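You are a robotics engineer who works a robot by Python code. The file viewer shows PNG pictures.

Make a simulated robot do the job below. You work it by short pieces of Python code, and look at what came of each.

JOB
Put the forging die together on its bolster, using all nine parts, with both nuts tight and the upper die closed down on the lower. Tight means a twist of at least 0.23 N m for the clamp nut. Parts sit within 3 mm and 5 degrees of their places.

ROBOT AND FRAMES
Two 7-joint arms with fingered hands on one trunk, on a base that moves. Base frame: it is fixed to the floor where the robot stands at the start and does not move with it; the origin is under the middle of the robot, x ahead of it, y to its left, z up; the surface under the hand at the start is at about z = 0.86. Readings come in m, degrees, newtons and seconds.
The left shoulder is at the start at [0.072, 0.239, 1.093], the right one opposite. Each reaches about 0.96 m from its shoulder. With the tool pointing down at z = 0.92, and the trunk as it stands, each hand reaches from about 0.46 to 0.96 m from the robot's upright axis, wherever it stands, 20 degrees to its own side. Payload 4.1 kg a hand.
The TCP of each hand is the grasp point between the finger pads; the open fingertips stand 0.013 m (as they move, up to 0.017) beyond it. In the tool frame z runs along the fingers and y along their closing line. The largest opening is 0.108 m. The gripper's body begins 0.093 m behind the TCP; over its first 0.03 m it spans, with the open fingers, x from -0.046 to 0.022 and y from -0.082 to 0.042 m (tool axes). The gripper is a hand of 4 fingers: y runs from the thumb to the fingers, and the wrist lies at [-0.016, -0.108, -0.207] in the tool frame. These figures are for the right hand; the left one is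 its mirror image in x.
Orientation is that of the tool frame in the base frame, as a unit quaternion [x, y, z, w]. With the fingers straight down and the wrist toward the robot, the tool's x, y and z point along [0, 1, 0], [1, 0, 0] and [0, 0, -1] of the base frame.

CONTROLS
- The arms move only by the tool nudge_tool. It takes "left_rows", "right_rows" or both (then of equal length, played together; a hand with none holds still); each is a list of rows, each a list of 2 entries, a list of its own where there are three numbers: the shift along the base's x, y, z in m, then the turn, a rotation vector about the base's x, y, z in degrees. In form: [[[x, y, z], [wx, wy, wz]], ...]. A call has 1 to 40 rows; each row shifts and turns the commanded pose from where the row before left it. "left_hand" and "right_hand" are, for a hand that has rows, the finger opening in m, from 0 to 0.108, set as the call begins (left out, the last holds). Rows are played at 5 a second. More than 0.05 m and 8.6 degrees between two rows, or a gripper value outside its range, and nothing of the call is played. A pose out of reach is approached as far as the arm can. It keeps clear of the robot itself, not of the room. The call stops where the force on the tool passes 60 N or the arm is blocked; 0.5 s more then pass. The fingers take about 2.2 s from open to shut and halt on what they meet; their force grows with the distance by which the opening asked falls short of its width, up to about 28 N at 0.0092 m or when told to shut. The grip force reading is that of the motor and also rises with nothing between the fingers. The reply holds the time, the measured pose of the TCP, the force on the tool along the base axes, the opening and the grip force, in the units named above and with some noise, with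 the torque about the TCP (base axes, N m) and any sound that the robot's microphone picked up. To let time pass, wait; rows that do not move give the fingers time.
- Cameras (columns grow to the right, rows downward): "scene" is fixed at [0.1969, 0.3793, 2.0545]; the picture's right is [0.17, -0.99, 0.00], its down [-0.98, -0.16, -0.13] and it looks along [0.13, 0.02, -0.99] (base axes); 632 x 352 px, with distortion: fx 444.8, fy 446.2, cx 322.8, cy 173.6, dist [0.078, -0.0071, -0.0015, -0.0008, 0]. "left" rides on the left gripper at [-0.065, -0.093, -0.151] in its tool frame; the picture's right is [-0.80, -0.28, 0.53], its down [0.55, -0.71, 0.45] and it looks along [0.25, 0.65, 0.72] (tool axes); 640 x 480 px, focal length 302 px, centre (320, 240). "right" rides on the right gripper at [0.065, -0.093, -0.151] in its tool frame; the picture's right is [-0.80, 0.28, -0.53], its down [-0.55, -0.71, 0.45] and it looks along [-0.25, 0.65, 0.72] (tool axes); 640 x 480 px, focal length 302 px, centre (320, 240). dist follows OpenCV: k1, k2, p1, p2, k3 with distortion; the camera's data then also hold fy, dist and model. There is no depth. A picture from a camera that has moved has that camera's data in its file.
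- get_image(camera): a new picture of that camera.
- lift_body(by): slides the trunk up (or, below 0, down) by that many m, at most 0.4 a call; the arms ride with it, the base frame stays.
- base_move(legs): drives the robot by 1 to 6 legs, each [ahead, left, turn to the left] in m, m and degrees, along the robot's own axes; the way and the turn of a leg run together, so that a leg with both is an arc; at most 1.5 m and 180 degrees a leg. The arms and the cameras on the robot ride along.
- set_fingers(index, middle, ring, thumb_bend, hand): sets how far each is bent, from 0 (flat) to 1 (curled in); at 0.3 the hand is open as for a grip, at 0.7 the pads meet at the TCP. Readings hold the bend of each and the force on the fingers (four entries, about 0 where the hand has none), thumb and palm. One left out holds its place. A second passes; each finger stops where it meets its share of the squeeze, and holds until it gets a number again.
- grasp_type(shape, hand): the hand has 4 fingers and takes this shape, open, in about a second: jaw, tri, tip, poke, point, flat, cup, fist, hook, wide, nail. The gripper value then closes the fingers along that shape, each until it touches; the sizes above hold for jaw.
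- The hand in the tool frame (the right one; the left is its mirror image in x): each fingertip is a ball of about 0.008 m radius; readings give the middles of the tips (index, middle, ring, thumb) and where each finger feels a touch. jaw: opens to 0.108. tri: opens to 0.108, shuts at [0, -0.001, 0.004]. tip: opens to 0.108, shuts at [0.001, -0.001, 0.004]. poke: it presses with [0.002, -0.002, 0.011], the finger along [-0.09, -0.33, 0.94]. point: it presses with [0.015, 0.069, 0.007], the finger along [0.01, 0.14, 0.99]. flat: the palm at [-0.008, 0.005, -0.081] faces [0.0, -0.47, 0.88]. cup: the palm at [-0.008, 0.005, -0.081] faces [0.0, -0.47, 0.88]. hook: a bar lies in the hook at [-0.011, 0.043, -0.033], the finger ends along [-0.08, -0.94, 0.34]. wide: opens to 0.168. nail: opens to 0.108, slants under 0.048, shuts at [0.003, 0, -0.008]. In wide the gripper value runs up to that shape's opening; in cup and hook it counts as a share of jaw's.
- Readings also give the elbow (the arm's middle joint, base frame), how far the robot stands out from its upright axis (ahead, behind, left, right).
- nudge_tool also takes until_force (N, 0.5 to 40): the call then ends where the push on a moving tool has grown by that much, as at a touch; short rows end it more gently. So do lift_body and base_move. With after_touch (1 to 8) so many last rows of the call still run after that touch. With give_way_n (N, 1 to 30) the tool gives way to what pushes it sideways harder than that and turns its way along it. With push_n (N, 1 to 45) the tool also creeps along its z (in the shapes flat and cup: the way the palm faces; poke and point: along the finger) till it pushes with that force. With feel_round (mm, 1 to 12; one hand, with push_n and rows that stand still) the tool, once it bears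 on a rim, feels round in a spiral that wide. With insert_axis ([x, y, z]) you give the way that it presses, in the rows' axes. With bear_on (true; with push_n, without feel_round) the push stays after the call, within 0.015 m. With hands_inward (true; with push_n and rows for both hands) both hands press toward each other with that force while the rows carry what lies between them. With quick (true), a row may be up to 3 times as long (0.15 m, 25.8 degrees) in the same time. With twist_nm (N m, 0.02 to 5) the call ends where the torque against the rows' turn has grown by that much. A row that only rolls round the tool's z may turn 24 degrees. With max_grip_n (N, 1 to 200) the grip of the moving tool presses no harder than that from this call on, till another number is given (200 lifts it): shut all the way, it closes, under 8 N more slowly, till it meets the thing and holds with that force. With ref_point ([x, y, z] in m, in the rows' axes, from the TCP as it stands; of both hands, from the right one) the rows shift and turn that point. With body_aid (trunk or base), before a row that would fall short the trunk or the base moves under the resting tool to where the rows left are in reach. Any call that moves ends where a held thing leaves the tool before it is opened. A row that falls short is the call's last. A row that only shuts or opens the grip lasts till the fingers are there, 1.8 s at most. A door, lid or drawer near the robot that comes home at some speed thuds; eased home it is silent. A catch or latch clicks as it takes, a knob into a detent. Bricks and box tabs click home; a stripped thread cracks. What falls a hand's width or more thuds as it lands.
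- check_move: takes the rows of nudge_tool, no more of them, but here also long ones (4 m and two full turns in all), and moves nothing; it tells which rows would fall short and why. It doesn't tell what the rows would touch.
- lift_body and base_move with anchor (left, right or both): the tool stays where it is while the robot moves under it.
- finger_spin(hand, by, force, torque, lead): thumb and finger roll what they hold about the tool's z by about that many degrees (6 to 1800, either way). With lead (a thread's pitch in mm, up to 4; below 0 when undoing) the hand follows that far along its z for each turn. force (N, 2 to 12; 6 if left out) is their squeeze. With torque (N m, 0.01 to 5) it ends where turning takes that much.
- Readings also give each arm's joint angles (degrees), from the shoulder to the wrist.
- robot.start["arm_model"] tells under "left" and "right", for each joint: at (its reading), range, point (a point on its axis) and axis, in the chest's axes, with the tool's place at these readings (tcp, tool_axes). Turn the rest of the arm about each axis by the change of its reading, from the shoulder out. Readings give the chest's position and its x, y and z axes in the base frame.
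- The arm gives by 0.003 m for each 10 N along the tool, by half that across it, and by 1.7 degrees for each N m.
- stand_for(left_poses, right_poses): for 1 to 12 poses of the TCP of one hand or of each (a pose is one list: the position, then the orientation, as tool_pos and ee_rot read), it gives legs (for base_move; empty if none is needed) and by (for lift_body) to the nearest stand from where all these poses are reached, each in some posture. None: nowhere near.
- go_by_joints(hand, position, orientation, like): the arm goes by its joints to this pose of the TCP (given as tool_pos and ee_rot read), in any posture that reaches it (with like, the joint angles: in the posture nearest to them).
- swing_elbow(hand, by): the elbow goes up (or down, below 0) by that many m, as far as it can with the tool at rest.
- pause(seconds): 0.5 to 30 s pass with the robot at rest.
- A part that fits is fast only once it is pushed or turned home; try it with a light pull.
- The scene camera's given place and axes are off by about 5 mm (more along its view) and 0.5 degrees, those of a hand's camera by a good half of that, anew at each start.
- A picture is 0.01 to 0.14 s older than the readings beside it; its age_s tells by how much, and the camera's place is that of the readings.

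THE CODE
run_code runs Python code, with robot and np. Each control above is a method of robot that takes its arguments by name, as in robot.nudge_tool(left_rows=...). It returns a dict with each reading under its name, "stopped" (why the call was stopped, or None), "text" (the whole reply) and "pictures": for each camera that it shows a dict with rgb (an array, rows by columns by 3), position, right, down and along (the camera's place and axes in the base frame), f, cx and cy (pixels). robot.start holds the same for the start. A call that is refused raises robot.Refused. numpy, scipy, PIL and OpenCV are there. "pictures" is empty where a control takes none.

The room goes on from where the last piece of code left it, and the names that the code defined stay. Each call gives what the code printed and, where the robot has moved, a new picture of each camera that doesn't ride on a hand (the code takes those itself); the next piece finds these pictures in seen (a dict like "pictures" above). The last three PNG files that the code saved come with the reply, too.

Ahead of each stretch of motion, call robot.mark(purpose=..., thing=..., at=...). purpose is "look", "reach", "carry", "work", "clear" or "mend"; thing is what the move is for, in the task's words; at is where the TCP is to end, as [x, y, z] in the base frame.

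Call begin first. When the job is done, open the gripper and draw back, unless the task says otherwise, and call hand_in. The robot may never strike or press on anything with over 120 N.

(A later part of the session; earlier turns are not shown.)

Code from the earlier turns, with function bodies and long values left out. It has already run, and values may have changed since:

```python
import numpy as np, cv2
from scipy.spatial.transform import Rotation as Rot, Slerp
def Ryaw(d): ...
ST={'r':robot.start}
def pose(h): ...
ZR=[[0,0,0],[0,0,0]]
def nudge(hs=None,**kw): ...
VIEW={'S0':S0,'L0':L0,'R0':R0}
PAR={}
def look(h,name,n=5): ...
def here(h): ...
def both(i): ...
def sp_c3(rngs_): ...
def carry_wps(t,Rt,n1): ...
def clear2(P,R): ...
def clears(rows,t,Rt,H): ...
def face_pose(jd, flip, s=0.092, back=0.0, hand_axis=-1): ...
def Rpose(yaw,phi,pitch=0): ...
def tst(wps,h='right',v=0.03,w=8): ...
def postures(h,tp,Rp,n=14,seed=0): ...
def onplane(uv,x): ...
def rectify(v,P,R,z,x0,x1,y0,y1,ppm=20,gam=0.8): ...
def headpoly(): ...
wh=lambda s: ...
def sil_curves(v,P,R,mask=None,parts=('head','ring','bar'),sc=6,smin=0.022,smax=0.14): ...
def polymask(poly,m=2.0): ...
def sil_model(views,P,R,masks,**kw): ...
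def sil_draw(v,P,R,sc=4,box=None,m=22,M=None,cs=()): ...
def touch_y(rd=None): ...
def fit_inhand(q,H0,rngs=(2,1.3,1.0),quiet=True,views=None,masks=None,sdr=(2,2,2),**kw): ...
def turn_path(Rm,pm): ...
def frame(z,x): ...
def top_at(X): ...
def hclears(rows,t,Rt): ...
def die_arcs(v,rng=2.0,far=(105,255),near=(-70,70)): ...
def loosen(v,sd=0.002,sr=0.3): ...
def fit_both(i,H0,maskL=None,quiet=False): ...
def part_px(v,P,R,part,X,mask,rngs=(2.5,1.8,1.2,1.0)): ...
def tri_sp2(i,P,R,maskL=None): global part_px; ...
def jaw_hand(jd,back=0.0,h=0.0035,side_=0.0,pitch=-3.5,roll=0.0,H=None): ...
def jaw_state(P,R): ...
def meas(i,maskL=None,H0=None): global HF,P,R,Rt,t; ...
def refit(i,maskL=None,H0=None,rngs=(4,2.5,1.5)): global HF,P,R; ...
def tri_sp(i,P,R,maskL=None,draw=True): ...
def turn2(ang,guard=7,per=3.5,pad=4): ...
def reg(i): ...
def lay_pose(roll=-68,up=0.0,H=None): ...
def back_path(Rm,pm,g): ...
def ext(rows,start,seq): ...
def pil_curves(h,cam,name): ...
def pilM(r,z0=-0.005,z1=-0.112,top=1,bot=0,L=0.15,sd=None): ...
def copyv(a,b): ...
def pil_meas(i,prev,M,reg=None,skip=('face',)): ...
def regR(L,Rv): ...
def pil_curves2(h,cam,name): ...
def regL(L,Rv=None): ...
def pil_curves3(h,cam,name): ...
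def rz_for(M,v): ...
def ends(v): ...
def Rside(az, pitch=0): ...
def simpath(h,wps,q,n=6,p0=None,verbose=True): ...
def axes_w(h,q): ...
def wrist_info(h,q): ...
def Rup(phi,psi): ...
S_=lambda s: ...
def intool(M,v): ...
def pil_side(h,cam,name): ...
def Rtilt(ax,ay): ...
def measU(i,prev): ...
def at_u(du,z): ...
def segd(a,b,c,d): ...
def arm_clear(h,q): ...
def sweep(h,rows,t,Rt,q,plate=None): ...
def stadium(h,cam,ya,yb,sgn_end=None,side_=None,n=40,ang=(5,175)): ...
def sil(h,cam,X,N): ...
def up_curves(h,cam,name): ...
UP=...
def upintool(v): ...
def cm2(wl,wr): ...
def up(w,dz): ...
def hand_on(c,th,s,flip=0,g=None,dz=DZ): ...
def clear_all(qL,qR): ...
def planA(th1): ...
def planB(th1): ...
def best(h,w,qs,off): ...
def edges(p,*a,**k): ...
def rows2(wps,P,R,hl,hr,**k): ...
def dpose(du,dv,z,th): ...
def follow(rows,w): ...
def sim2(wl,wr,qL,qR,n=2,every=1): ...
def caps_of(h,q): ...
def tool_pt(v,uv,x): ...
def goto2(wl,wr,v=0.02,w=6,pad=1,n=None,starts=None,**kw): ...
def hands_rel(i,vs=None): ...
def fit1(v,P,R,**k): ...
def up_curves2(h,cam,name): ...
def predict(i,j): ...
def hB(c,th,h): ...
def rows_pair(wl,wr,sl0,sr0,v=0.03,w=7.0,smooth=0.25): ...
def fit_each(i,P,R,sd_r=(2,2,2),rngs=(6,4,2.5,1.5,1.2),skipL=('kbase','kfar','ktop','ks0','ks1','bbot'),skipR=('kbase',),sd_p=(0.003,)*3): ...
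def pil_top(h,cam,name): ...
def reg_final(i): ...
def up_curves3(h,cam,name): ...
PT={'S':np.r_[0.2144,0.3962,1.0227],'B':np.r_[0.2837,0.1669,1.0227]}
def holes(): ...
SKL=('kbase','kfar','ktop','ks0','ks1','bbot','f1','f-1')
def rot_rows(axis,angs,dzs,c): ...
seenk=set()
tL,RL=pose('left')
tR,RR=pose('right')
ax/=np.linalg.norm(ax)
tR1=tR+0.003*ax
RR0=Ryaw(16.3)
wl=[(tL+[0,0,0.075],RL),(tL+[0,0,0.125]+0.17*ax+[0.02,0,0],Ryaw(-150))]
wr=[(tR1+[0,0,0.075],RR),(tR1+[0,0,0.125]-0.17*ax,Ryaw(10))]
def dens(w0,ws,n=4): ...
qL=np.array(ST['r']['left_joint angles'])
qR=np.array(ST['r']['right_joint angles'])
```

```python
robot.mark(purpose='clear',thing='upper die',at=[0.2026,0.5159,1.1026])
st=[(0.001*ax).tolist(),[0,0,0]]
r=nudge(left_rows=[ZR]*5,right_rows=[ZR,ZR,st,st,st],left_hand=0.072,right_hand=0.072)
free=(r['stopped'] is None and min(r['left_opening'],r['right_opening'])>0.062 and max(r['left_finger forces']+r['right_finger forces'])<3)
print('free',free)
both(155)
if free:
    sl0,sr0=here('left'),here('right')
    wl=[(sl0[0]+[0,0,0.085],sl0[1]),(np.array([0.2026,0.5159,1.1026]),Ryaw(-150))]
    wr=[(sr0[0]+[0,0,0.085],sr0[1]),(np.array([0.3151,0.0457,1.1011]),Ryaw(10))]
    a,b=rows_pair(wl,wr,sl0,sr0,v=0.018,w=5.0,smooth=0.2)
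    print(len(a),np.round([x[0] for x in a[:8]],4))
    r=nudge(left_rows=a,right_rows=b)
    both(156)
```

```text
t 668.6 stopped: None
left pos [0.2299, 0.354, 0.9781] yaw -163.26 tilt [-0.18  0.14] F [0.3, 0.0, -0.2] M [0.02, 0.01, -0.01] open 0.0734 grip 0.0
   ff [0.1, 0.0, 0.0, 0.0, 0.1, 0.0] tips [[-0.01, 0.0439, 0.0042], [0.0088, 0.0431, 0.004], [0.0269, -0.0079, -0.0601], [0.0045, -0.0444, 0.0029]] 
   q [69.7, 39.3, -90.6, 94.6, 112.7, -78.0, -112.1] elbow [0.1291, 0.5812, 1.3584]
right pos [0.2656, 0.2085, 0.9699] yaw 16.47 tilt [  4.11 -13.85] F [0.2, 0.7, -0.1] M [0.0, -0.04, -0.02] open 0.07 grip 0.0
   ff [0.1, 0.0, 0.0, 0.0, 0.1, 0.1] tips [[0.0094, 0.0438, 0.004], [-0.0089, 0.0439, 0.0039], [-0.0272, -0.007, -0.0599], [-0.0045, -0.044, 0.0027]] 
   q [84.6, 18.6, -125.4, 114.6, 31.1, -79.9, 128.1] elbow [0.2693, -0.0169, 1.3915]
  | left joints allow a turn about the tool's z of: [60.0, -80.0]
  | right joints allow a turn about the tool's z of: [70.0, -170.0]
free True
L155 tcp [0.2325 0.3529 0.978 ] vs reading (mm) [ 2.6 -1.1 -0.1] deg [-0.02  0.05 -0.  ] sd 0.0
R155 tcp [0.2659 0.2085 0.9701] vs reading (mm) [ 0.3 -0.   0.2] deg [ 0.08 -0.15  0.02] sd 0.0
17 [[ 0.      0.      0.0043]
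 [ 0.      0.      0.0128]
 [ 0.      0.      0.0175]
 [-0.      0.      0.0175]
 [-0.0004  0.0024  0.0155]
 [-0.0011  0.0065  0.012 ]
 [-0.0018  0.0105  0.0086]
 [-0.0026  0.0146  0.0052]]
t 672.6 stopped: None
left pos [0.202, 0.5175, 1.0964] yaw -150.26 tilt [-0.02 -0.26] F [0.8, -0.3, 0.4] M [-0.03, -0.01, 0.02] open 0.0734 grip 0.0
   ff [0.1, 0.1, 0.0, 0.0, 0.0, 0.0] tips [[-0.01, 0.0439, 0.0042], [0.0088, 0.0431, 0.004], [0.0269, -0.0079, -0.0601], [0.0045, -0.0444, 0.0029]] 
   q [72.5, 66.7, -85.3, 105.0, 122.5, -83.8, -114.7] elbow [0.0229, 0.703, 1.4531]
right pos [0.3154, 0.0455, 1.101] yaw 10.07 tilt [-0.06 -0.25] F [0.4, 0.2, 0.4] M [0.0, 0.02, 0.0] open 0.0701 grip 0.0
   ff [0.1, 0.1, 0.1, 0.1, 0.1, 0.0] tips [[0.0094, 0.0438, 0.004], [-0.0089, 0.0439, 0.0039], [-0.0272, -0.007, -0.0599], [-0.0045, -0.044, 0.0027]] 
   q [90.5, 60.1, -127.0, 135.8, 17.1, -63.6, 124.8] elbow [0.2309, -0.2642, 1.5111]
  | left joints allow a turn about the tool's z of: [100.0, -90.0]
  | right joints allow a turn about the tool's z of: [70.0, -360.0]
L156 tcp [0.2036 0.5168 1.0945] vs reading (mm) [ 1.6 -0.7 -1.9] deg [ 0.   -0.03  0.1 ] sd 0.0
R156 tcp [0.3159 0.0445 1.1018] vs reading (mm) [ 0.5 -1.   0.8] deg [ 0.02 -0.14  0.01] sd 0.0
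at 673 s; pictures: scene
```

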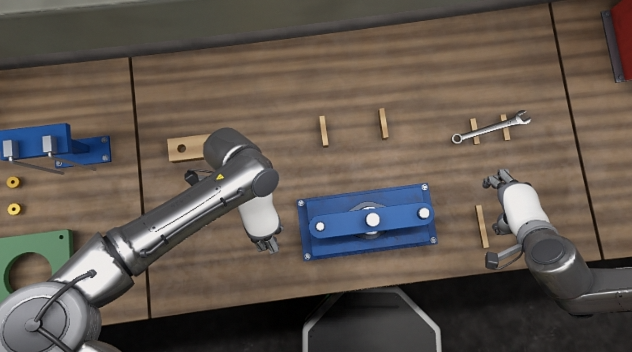

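```python
from PIL import Image
P=np.array([0.2490,0.2816,1.005]); 
o=fit_each(155,P,UP.R.copy(),sd_r=(1,1,1),skipL=SKL); print(holes())
look('scene','S156',8)
im=Image.fromarray(np.clip(VIEW['R156']['rgb'],0,255).astype('uint8')).resize((1280,960),Image.LANCZOS); im.save('b.png')
A=Image.fromarray(np.clip(VIEW['S156']['rgb'],0,255).astype('uint8')).resize((1580,880),Image.LANCZOS); A.save('c.png')
```

```text
P [0.2496 0.2819 1.0057] tilt [0.39 0.1 ] yaw -163.04 sd mm [0.51 0.19 0.84] deg [0.35 0.21 0.26] [('hole', 35, 0.35), ('e1', 8, 0.41), ('e-1', 15, 0.1), ('etop', 13, 0.07), ('end', 40, 0.3)]
L155 tcp in die frame [ -3.3 -74.  -27.7] rot [-0.17  0.22 -0.21]
P [0.2477 0.2811 1.0052] tilt [-0.43 -0.3 ] yaw -163.24 sd mm [0.06 0.04 0.06] deg [0.07 0.07 0.07] [('e1', 13, 0.38), ('f1', 14, 0.3), ('e-1', 2, 0.18), ('f-1', 6, 0.34), ('etop', 36, 0.14), ('kfar', 39, 0.21), ('ktop', 42, 0.3), ('ks0', 25, 0.16), ('ks1', 22, 0.15), ('bbot', 47, 0.69)]
R155 tcp in die frame [  4.1  74.8 -35. ] rot [14.74 -0.35 -0.23]
mean [0.2487 0.2815 1.0055] tilt [-0.02 -0.1 ] yaw -163.14
S hole mouth - pillar top (mm) [ -0.5   0.  -35. ]
B hole mouth - pillar top (mm) [ -0.3  -0.1 -35.4]
[array([-0.0005,  0.    , -0.035 ]), array([-0.0003, -0.0001, -0.0354])]
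at 673 s; pictures: a.png, b.png, c.png
```

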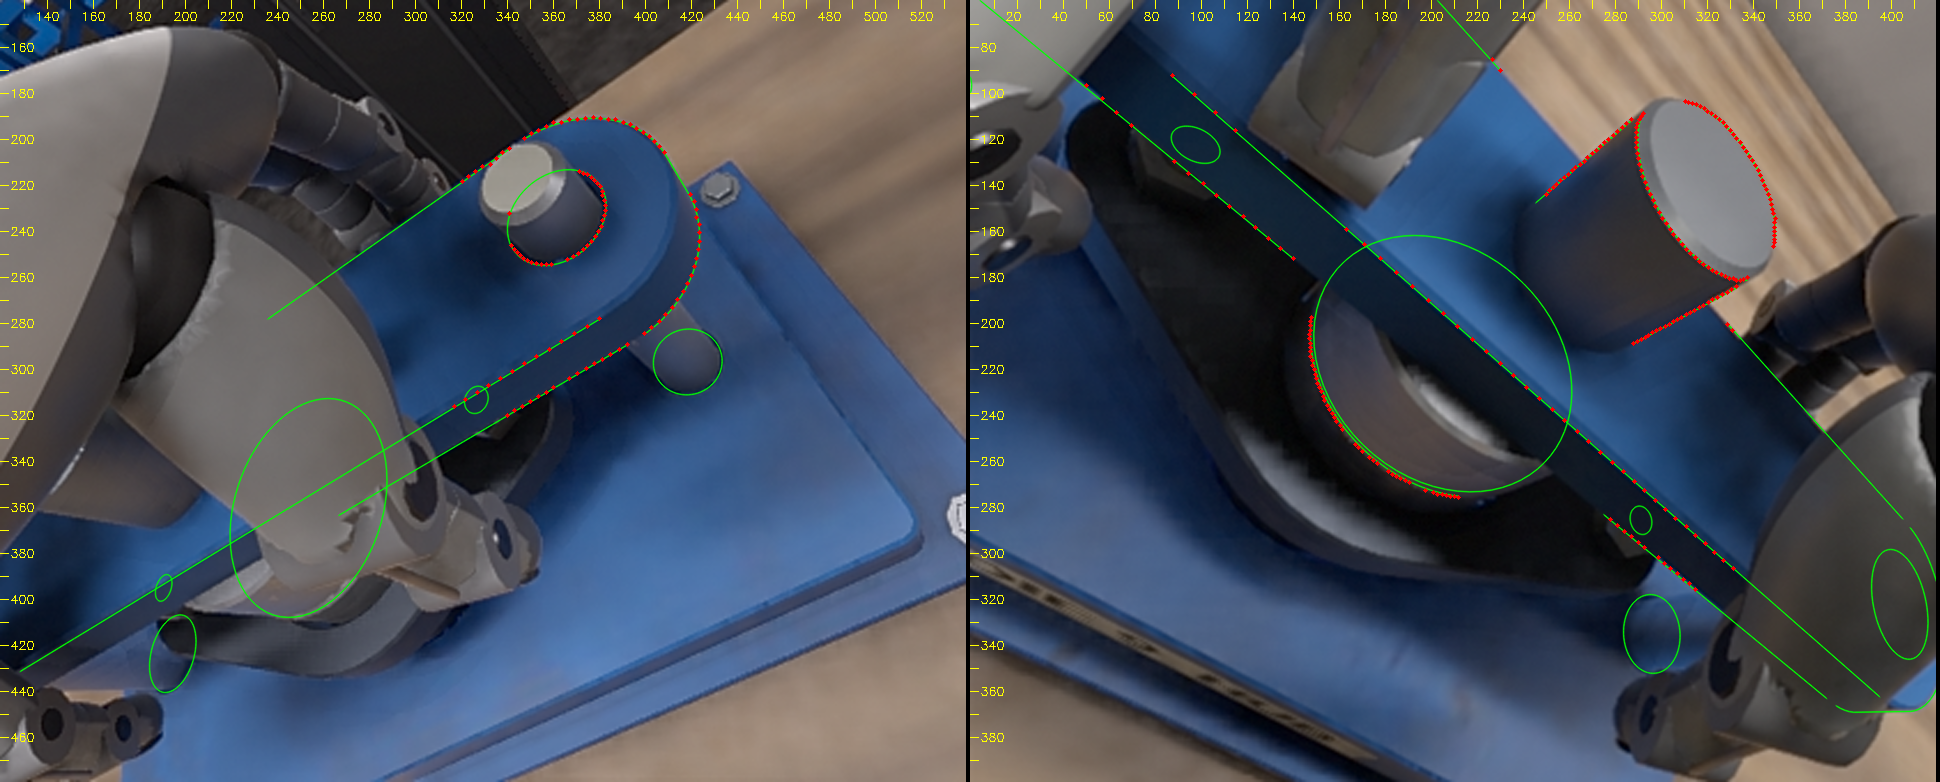

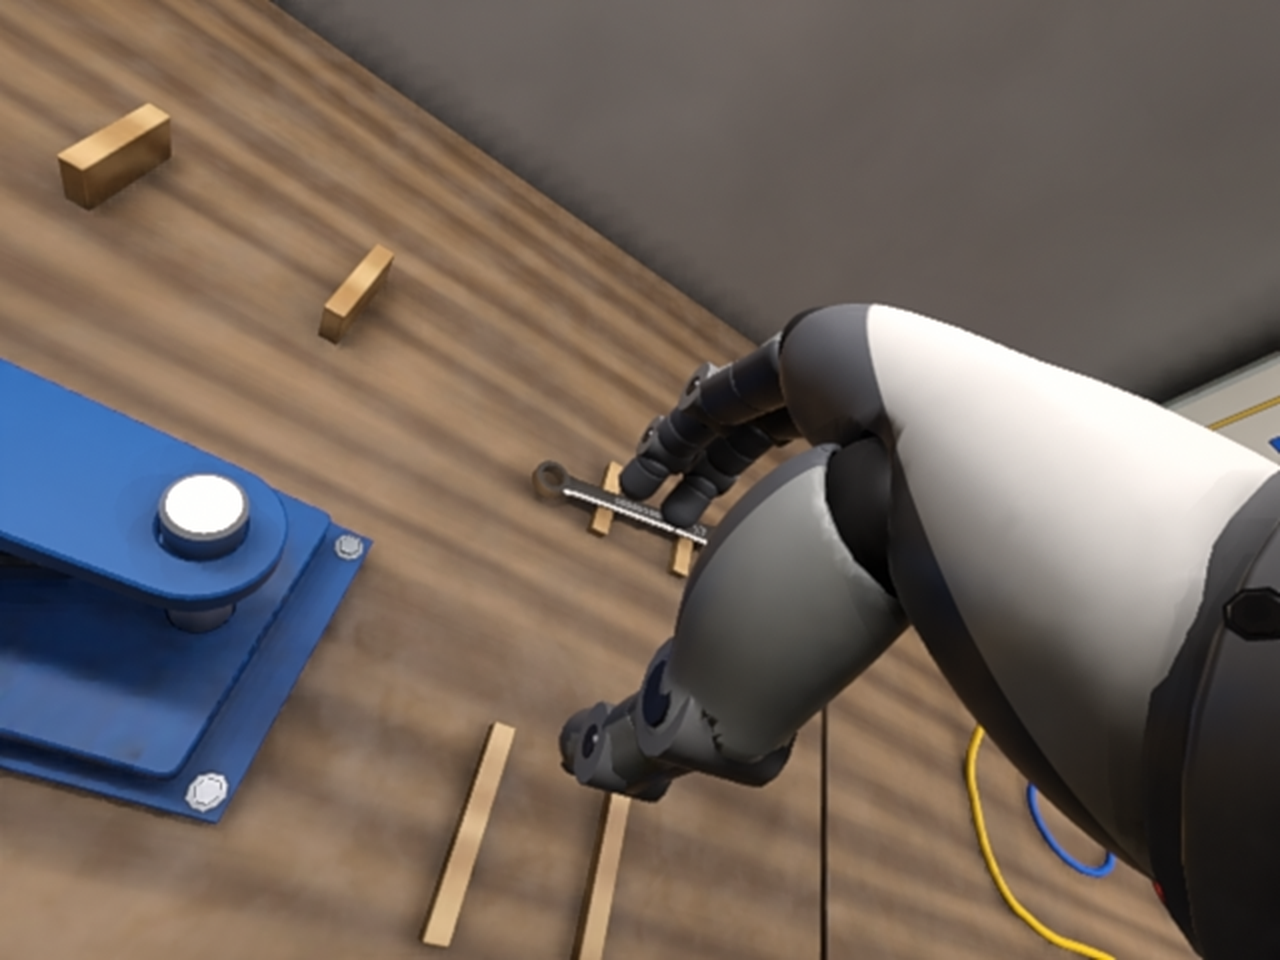

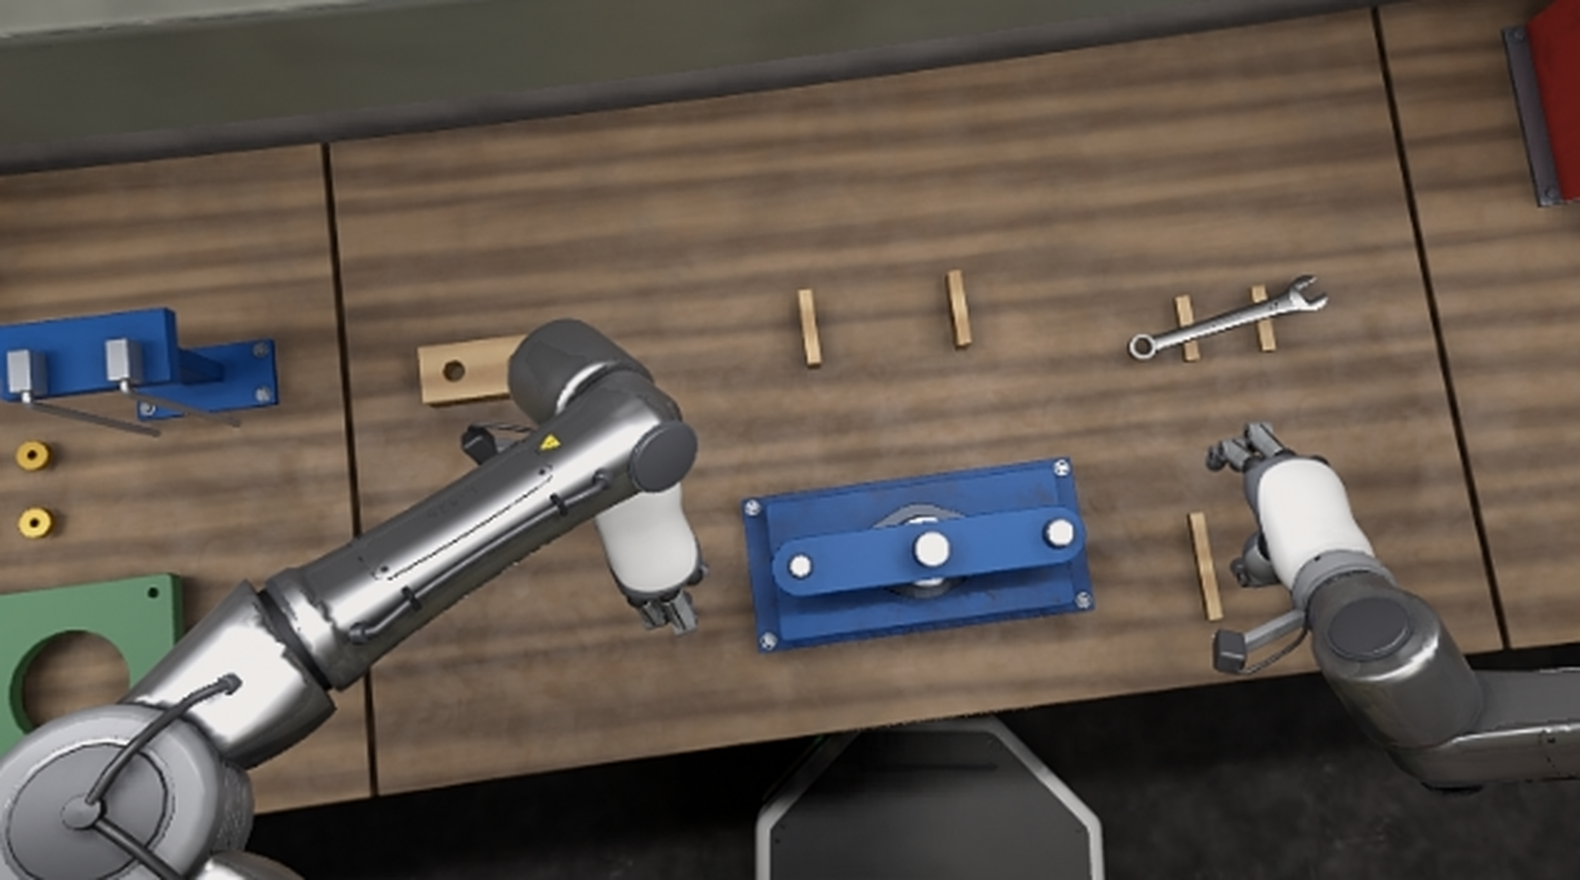

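```python
def crop(v,box,s=5,g=0.6):
    a=np.clip(VIEW[v]['rgb'].astype(float),0,255)[box[1]:box[3],box[0]:box[2]]/255
    return Image.fromarray((255*a**g).astype('uint8')).resize(((box[2]-box[0])*s,(box[3]-box[1])*s),Image.LANCZOS)
ims=[crop('R153',(100,150,280,310)),crop('R155',(110,150,290,310))]
W=Image.new('RGB',(1800,800)); W.paste(ims[0],(0,0)); W.paste(ims[1],(900,0)); W.save('a.png')
Image.fromarray(np.clip(VIEW['L156']['rgb'],0,255).astype('uint8')).resize((1280,960),Image.LANCZOS).save('b.png')
print({k:v for k,v in vars(UP).items() if not callable(v) and np.size(v)<12} if hasattr(UP,'__dict__') else '')
print({k:round(float(v),4) for k,v in PAR.items() if k.startswith(('d3','up','u.','ld','die'))})
```

```text
k': 0.001, 'c': 0.0003, 'ck': 0.0005, 'c2': 0.0005, 'hb': 0.003, 'rB': 0.002}, 'E': {'R155': [array([], shape=(0, 2), dtype=float64), array([[278.1245, 285.3655],
       [281.0804, 287.9652],
       [284.0785, 290.4376],
       [287.0399, 292.8797],
       [289.9653, 295.2922],
       [292.8553, 297.6755],
       [298.9295, 301.8744],
       [301.4786, 304.4627],
       [304.2334, 306.7344],
       [306.9558, 308.9796],
       [309.567 , 311.2949],
       [312.3061, 313.3917],
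       [314.8554, 315.656 ]]), array([[140.0173, 171.798 ],
       [134.6286, 167.5161],
       [129.2288, 163.0631],
       [123.8157, 158.4371],
       [118.2278, 153.829 ],
       [112.4626, 149.2367],
       [106.6766, 144.4652],
       [100.9465, 139.4158],
       [ 94.713 , 134.7613],
       [ 88.6093, 129.7279],
       [ 69.7748, 113.8717],
       [ 63.2849, 108.3577],
       [ 56.9087, 102.4515],
       [ 50.0861,  96.8251]]), array([[328.7222, 200.3723],
       [331.0664, 202.9856]]), array([[229.9363,  90.0619],
       [226.6626,  85.4764],
       [168.2716,  20.3841],
       [163.1502,  15.6109],
       [158.4212,  10.3392],
       [153.6177,   4.9844]]), array([[ 87.5874,  92.2323],
       [ 96.9602, 100.4575],
       [106.0784, 108.4593],
       [115.0346, 116.1526],
       [163.4069, 159.1011],
       [170.8152, 165.6023],
       [177.9617, 172.0401],
       [185.1002, 178.1383],
       [191.9895, 184.184 ],
       [198.6354, 190.1825],
       [205.2084, 195.9507],
       [211.6313, 201.5872],
       [217.9093, 207.0965],
       [224.1297, 212.3889],
       [230.0496, 217.7504],
       [235.921 , 222.9029],
       [241.6656, 227.9441],
       [247.2875, 232.8776],
       [252.7906, 237.7069],
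       [258.1785, 242.4351],
       [263.4549, 247.0655],
       [268.6232, 251.601 ],
       [273.6867, 256.0445],
       [278.6485, 260.3988],
       [283.5118, 264.6666],
       [288.2792, 268.8503],
       [292.9538, 272.9526],
       [297.5382, 276.9756],
       [302.0349, 280.9217],
       [306.4464, 284.7931],
       [310.8577, 288.498 ],
       [315.1061, 292.2262],
       [319.2762, 295.8857],
       [323.2878, 299.5724],
       [327.2254, 303.1942],
       [331.2558, 306.5648]]), array([], shape=(0, 2), dtype=float64), array([[348.9484, 166.6788],
       [349.2936, 165.1441],
       [349.4188, 163.501 ],
       [349.4448, 161.7967],
       [349.4989, 160.0363],
       [349.3332, 158.217 ],
       [349.1988, 156.3392],
       [349.5909, 154.3228],
       [348.777 , 152.4108],
       [348.2466, 150.4176],
       [347.8725, 148.3375],
       [347.4103, 146.2223],
       [346.5062, 144.1985],
       [345.7601, 142.0892],
       [344.9348, 139.9725],
       [344.1472, 137.8041],
       [343.1697, 135.6884],
       [342.232 , 133.5272],
       [340.8947, 131.5597],
       [339.8218, 129.4382],
       [338.5777, 127.4086],
       [337.1715, 125.4865],
       [335.8162, 123.5417],
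       [334.5092, 121.5714],
       [332.9569, 119.8103],
       [331.5554, 117.9548],
       [330.0186, 116.2485],
       [328.5364, 114.5307],
       [327.1039, 112.7983],
       [325.4696, 111.3321],
       [323.8156, 109.9618],
       [321.9269, 108.9973],
       [320.264 , 107.8477],
       [318.6627, 106.7049],
       [317.0541, 105.676 ],
       [315.442 , 104.7669],
       [313.7022, 104.336 ],
       [312.0526, 103.9336],
       [310.508 , 103.4341]]), array([[292.3076, 108.6573],
       [291.2694, 109.9585],
       [290.4417, 111.4845],
       [289.7188, 113.1816],
       [289.4809, 115.0964],
       [289.3704, 117.1102],
       [289.2626, 119.215 ],
       [289.2826, 121.4213],
       [289.3068, 123.7314],
       [289.5852, 126.119 ],
       [290.2381, 128.5319],
       [290.6489, 131.0698],
       [291.4285, 133.6006],
       [292.09  , 136.2361],
       [293.1087, 138.8205],
       [294.0076, 141.5032],
       [295.2484, 144.0922],
       [296.4781, 146.7158],
       [297.696 , 149.3732],
       [299.118 , 151.9382],
       [300.731 , 154.3877],
       [302.3126, 156.8386],
       [303.8616, 159.2904],
       [305.5754, 161.5898],
       [307.4377, 163.7169],
       [309.1512, 165.9017],
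       [311.086 , 167.8099],
       [312.9536, 169.6834],
       [314.8386, 171.4322],
       [316.7325, 173.0505],
       [318.627 , 174.5331],
       [320.584 , 175.7723],
       [322.3857, 177.0752],
       [324.2348, 178.1286],
       [326.0542, 179.0343],
       [327.8824, 179.6747],
       [329.5777, 180.399 ],
       [331.2978, 180.7359],
       [332.8895, 181.292 ],
       [334.4869, 181.3322],
       [335.9893, 180.9764],
       [337.3561, 180.2323]]), array([[287.9827, 208.9233],
       [289.6902, 208.1411],
       [291.2964, 207.1295],
       [292.9802, 206.2181],
       [294.6228, 205.1868],
       [296.284 , 204.1454],
       [298.0831, 203.3137],
       [299.9015, 202.4715],
       [301.68  , 201.5088],
       [303.4783, 200.5354],
       [305.2374, 199.441 ],
       [307.0766, 198.4455],
       [308.8772, 197.3286],
       [310.818 , 196.4202],
       [312.7211, 195.39  ],
       [314.6461, 194.348 ],
       [316.5936, 193.2938],
       [318.5639, 192.2273],
       [320.3788, 190.8184],
       [322.4554, 189.8365],
       [324.4966, 188.7316],
       [326.5622, 187.6134],
       [328.6528, 186.4818],
       [330.7687, 185.3364],
       [332.9105, 184.177 ]]), array([[250.1801, 143.8653],
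       [251.6613, 142.4275],
       [253.0792, 140.8793],
       [254.6786, 139.5047],
       [256.2154, 138.0191],
       [257.9343, 136.7067],
       [259.5913, 135.2826],
       [261.2682, 133.8415],
       [262.9653, 132.383 ],
       [264.7645, 131.0015],
       [266.5032, 129.5072],
       [268.1819, 127.8997],
       [269.9637, 126.3684],
       [271.7678, 124.8179],
       [273.5945, 123.248 ],
       [275.4442, 121.6584],
       [277.3173, 120.0485],
       [279.2144, 118.4181],
       [281.0544, 116.672 ],
       [283.0007, 114.9993],
       [284.9723, 113.3048],
       [286.9698, 111.5881]]), array([[147.8092, 197.5828],
       [147.4914, 199.3681],
       [147.4835, 201.1966],
       [147.4123, 203.0337],
       [147.2777, 204.8903],
       [147.2053, 206.7708],
       [147.4451, 208.6538],
       [147.3739, 210.5808],
       [147.6148, 212.4977],
       [147.6721, 214.464 ],
       [148.4069, 216.3238],
       [148.5912, 218.3078],
       [149.3236, 220.1758],
       [149.6349, 222.1715],
       [150.0112, 224.1764],
       [150.5699, 226.1444],
       [151.4228, 228.0163],
       [152.3317, 229.8692],
       [153.0689, 231.8073],
       [153.6423, 233.8472],
       [154.721 , 235.6496],
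       [155.9591, 237.3623],
       [156.9231, 239.2352],
       [157.9421, 241.0883],
       [159.0147, 242.9193],
       [160.4429, 244.5053],
       [161.5135, 246.3538],
       [167.128 , 252.7188],
       [168.6057, 254.2321],
       [170.0332, 255.7942],
       [173.164 , 258.6098],
       [174.8537, 259.852 ],
       [176.4899, 261.1421],
       [181.6115, 264.6139],
       [183.4001, 265.597 ],
       [185.075 , 266.7413],
       [186.8903, 267.617 ],
       [188.6559, 268.548 ],
       [190.4325, 269.4257],
       [197.4848, 272.7497],
       [201.2128, 273.5544],
       [202.9485, 274.2937],
       [204.8066, 274.4949],
       [206.5707, 275.0063],
       [208.3341, 275.4651],
       [210.1489, 275.5001],
       [211.9165, 275.6031]])]}, 'P': array([0.2487, 0.2815, 1.0055]), 'R': array([[-0.957 ,  0.29  , -0.0003],
       [-0.29  , -0.957 , -0.0017],
       [-0.0008, -0.0016,  1.    ]]), 'skip': ('kbase',)}
{'up.x': 0.488, 'up.y': 0.3538, 'up.zk': 0.9479, 'up.rk': 0.016, 'up.Lx': 0.4532, 'up.Ly': 0.4684, 'up.z': 0.9117, 'up.rL': 0.0123, 'up.Rx': 0.5225, 'up.Ry': 0.2391, 'up.rR': 0.0101, 'die.x': 0.5337, 'die.y': 0.6305, 'die.zt': 0.9019, 'die.rt': 0.0318, 'die.ri': 0.0261, 'die.zf': 0.8701, 'die.rf': 0.038, 'die.zh': 0.8799, 'die.rh': 0.0076, 'die.zc': 0.9004, 'die.ro': 0.0324, 'die.zfo': 0.8693, 'die.rfo': 0.0386, 'd3.x': 0.2494, 'd3.y': 0.2817, 'd3.zf': 0.956, 'd3.zn': 0.9543, 'd3.r': 0.0323}
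at 673 s; pictures: a.png, b.png
```

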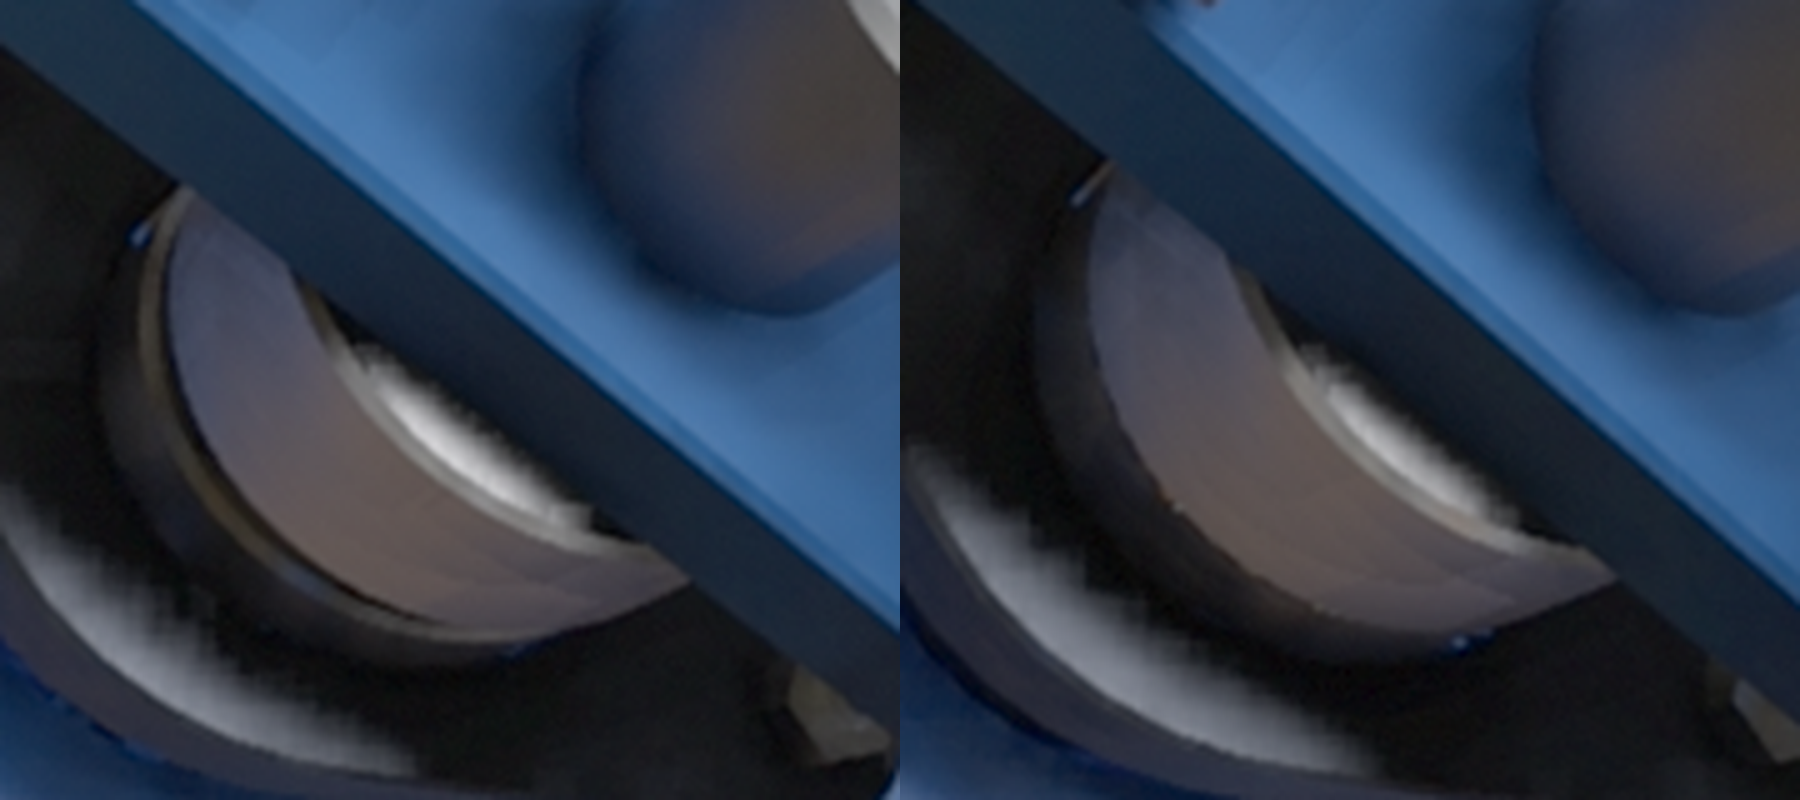

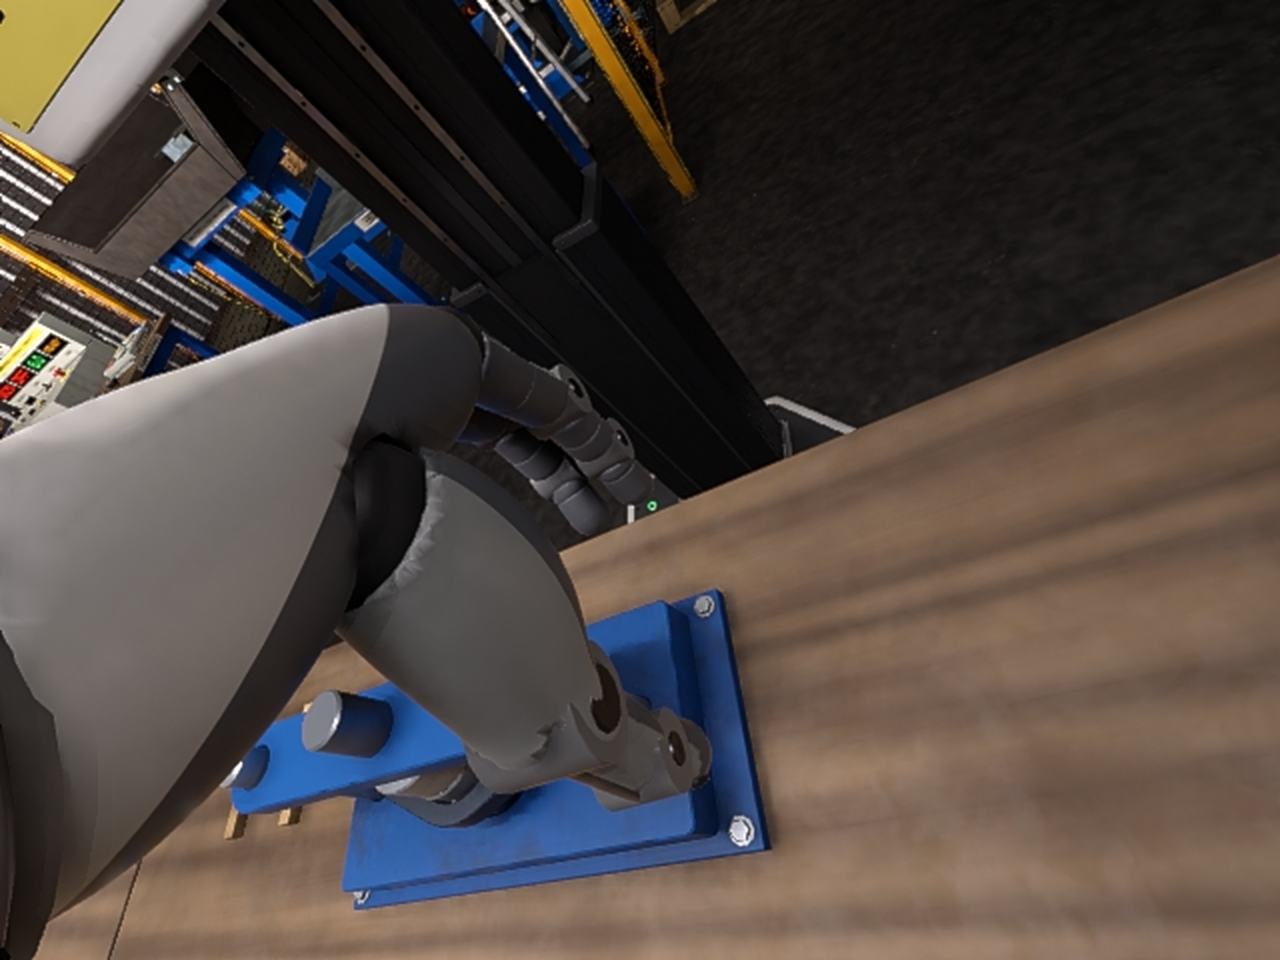

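```python
A=Image.fromarray(np.clip(robot.start['pictures']['scene']['rgb'],0,255).astype('uint8')).resize((1264,704),Image.LANCZOS)
B=Image.fromarray(np.clip(VIEW['S156']['rgb'],0,255).astype('uint8')).resize((1264,704),Image.LANCZOS)
W=Image.new('RGB',(1264,1408)); W.paste(A,(0,0)); W.paste(B,(0,704)); W.save('a.png')
```

```text
at 673 s; pictures: a.png
```

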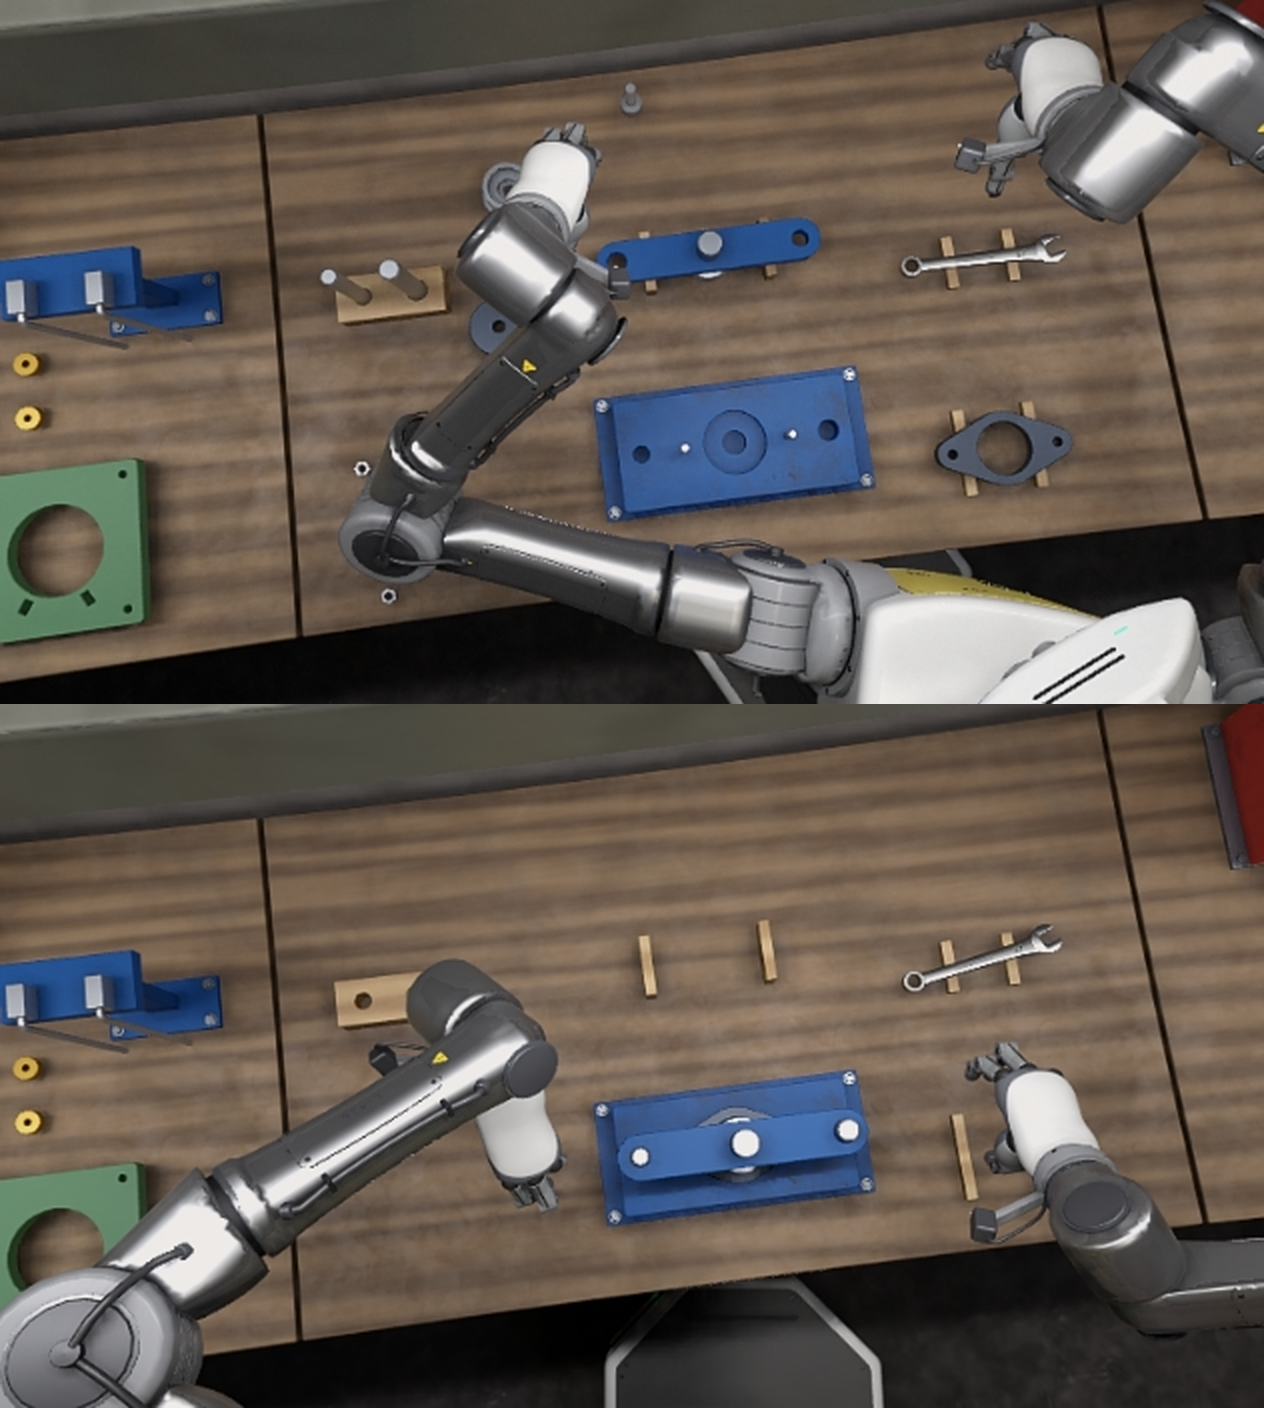

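Request:
hand_in()

```text
Handed in.
```

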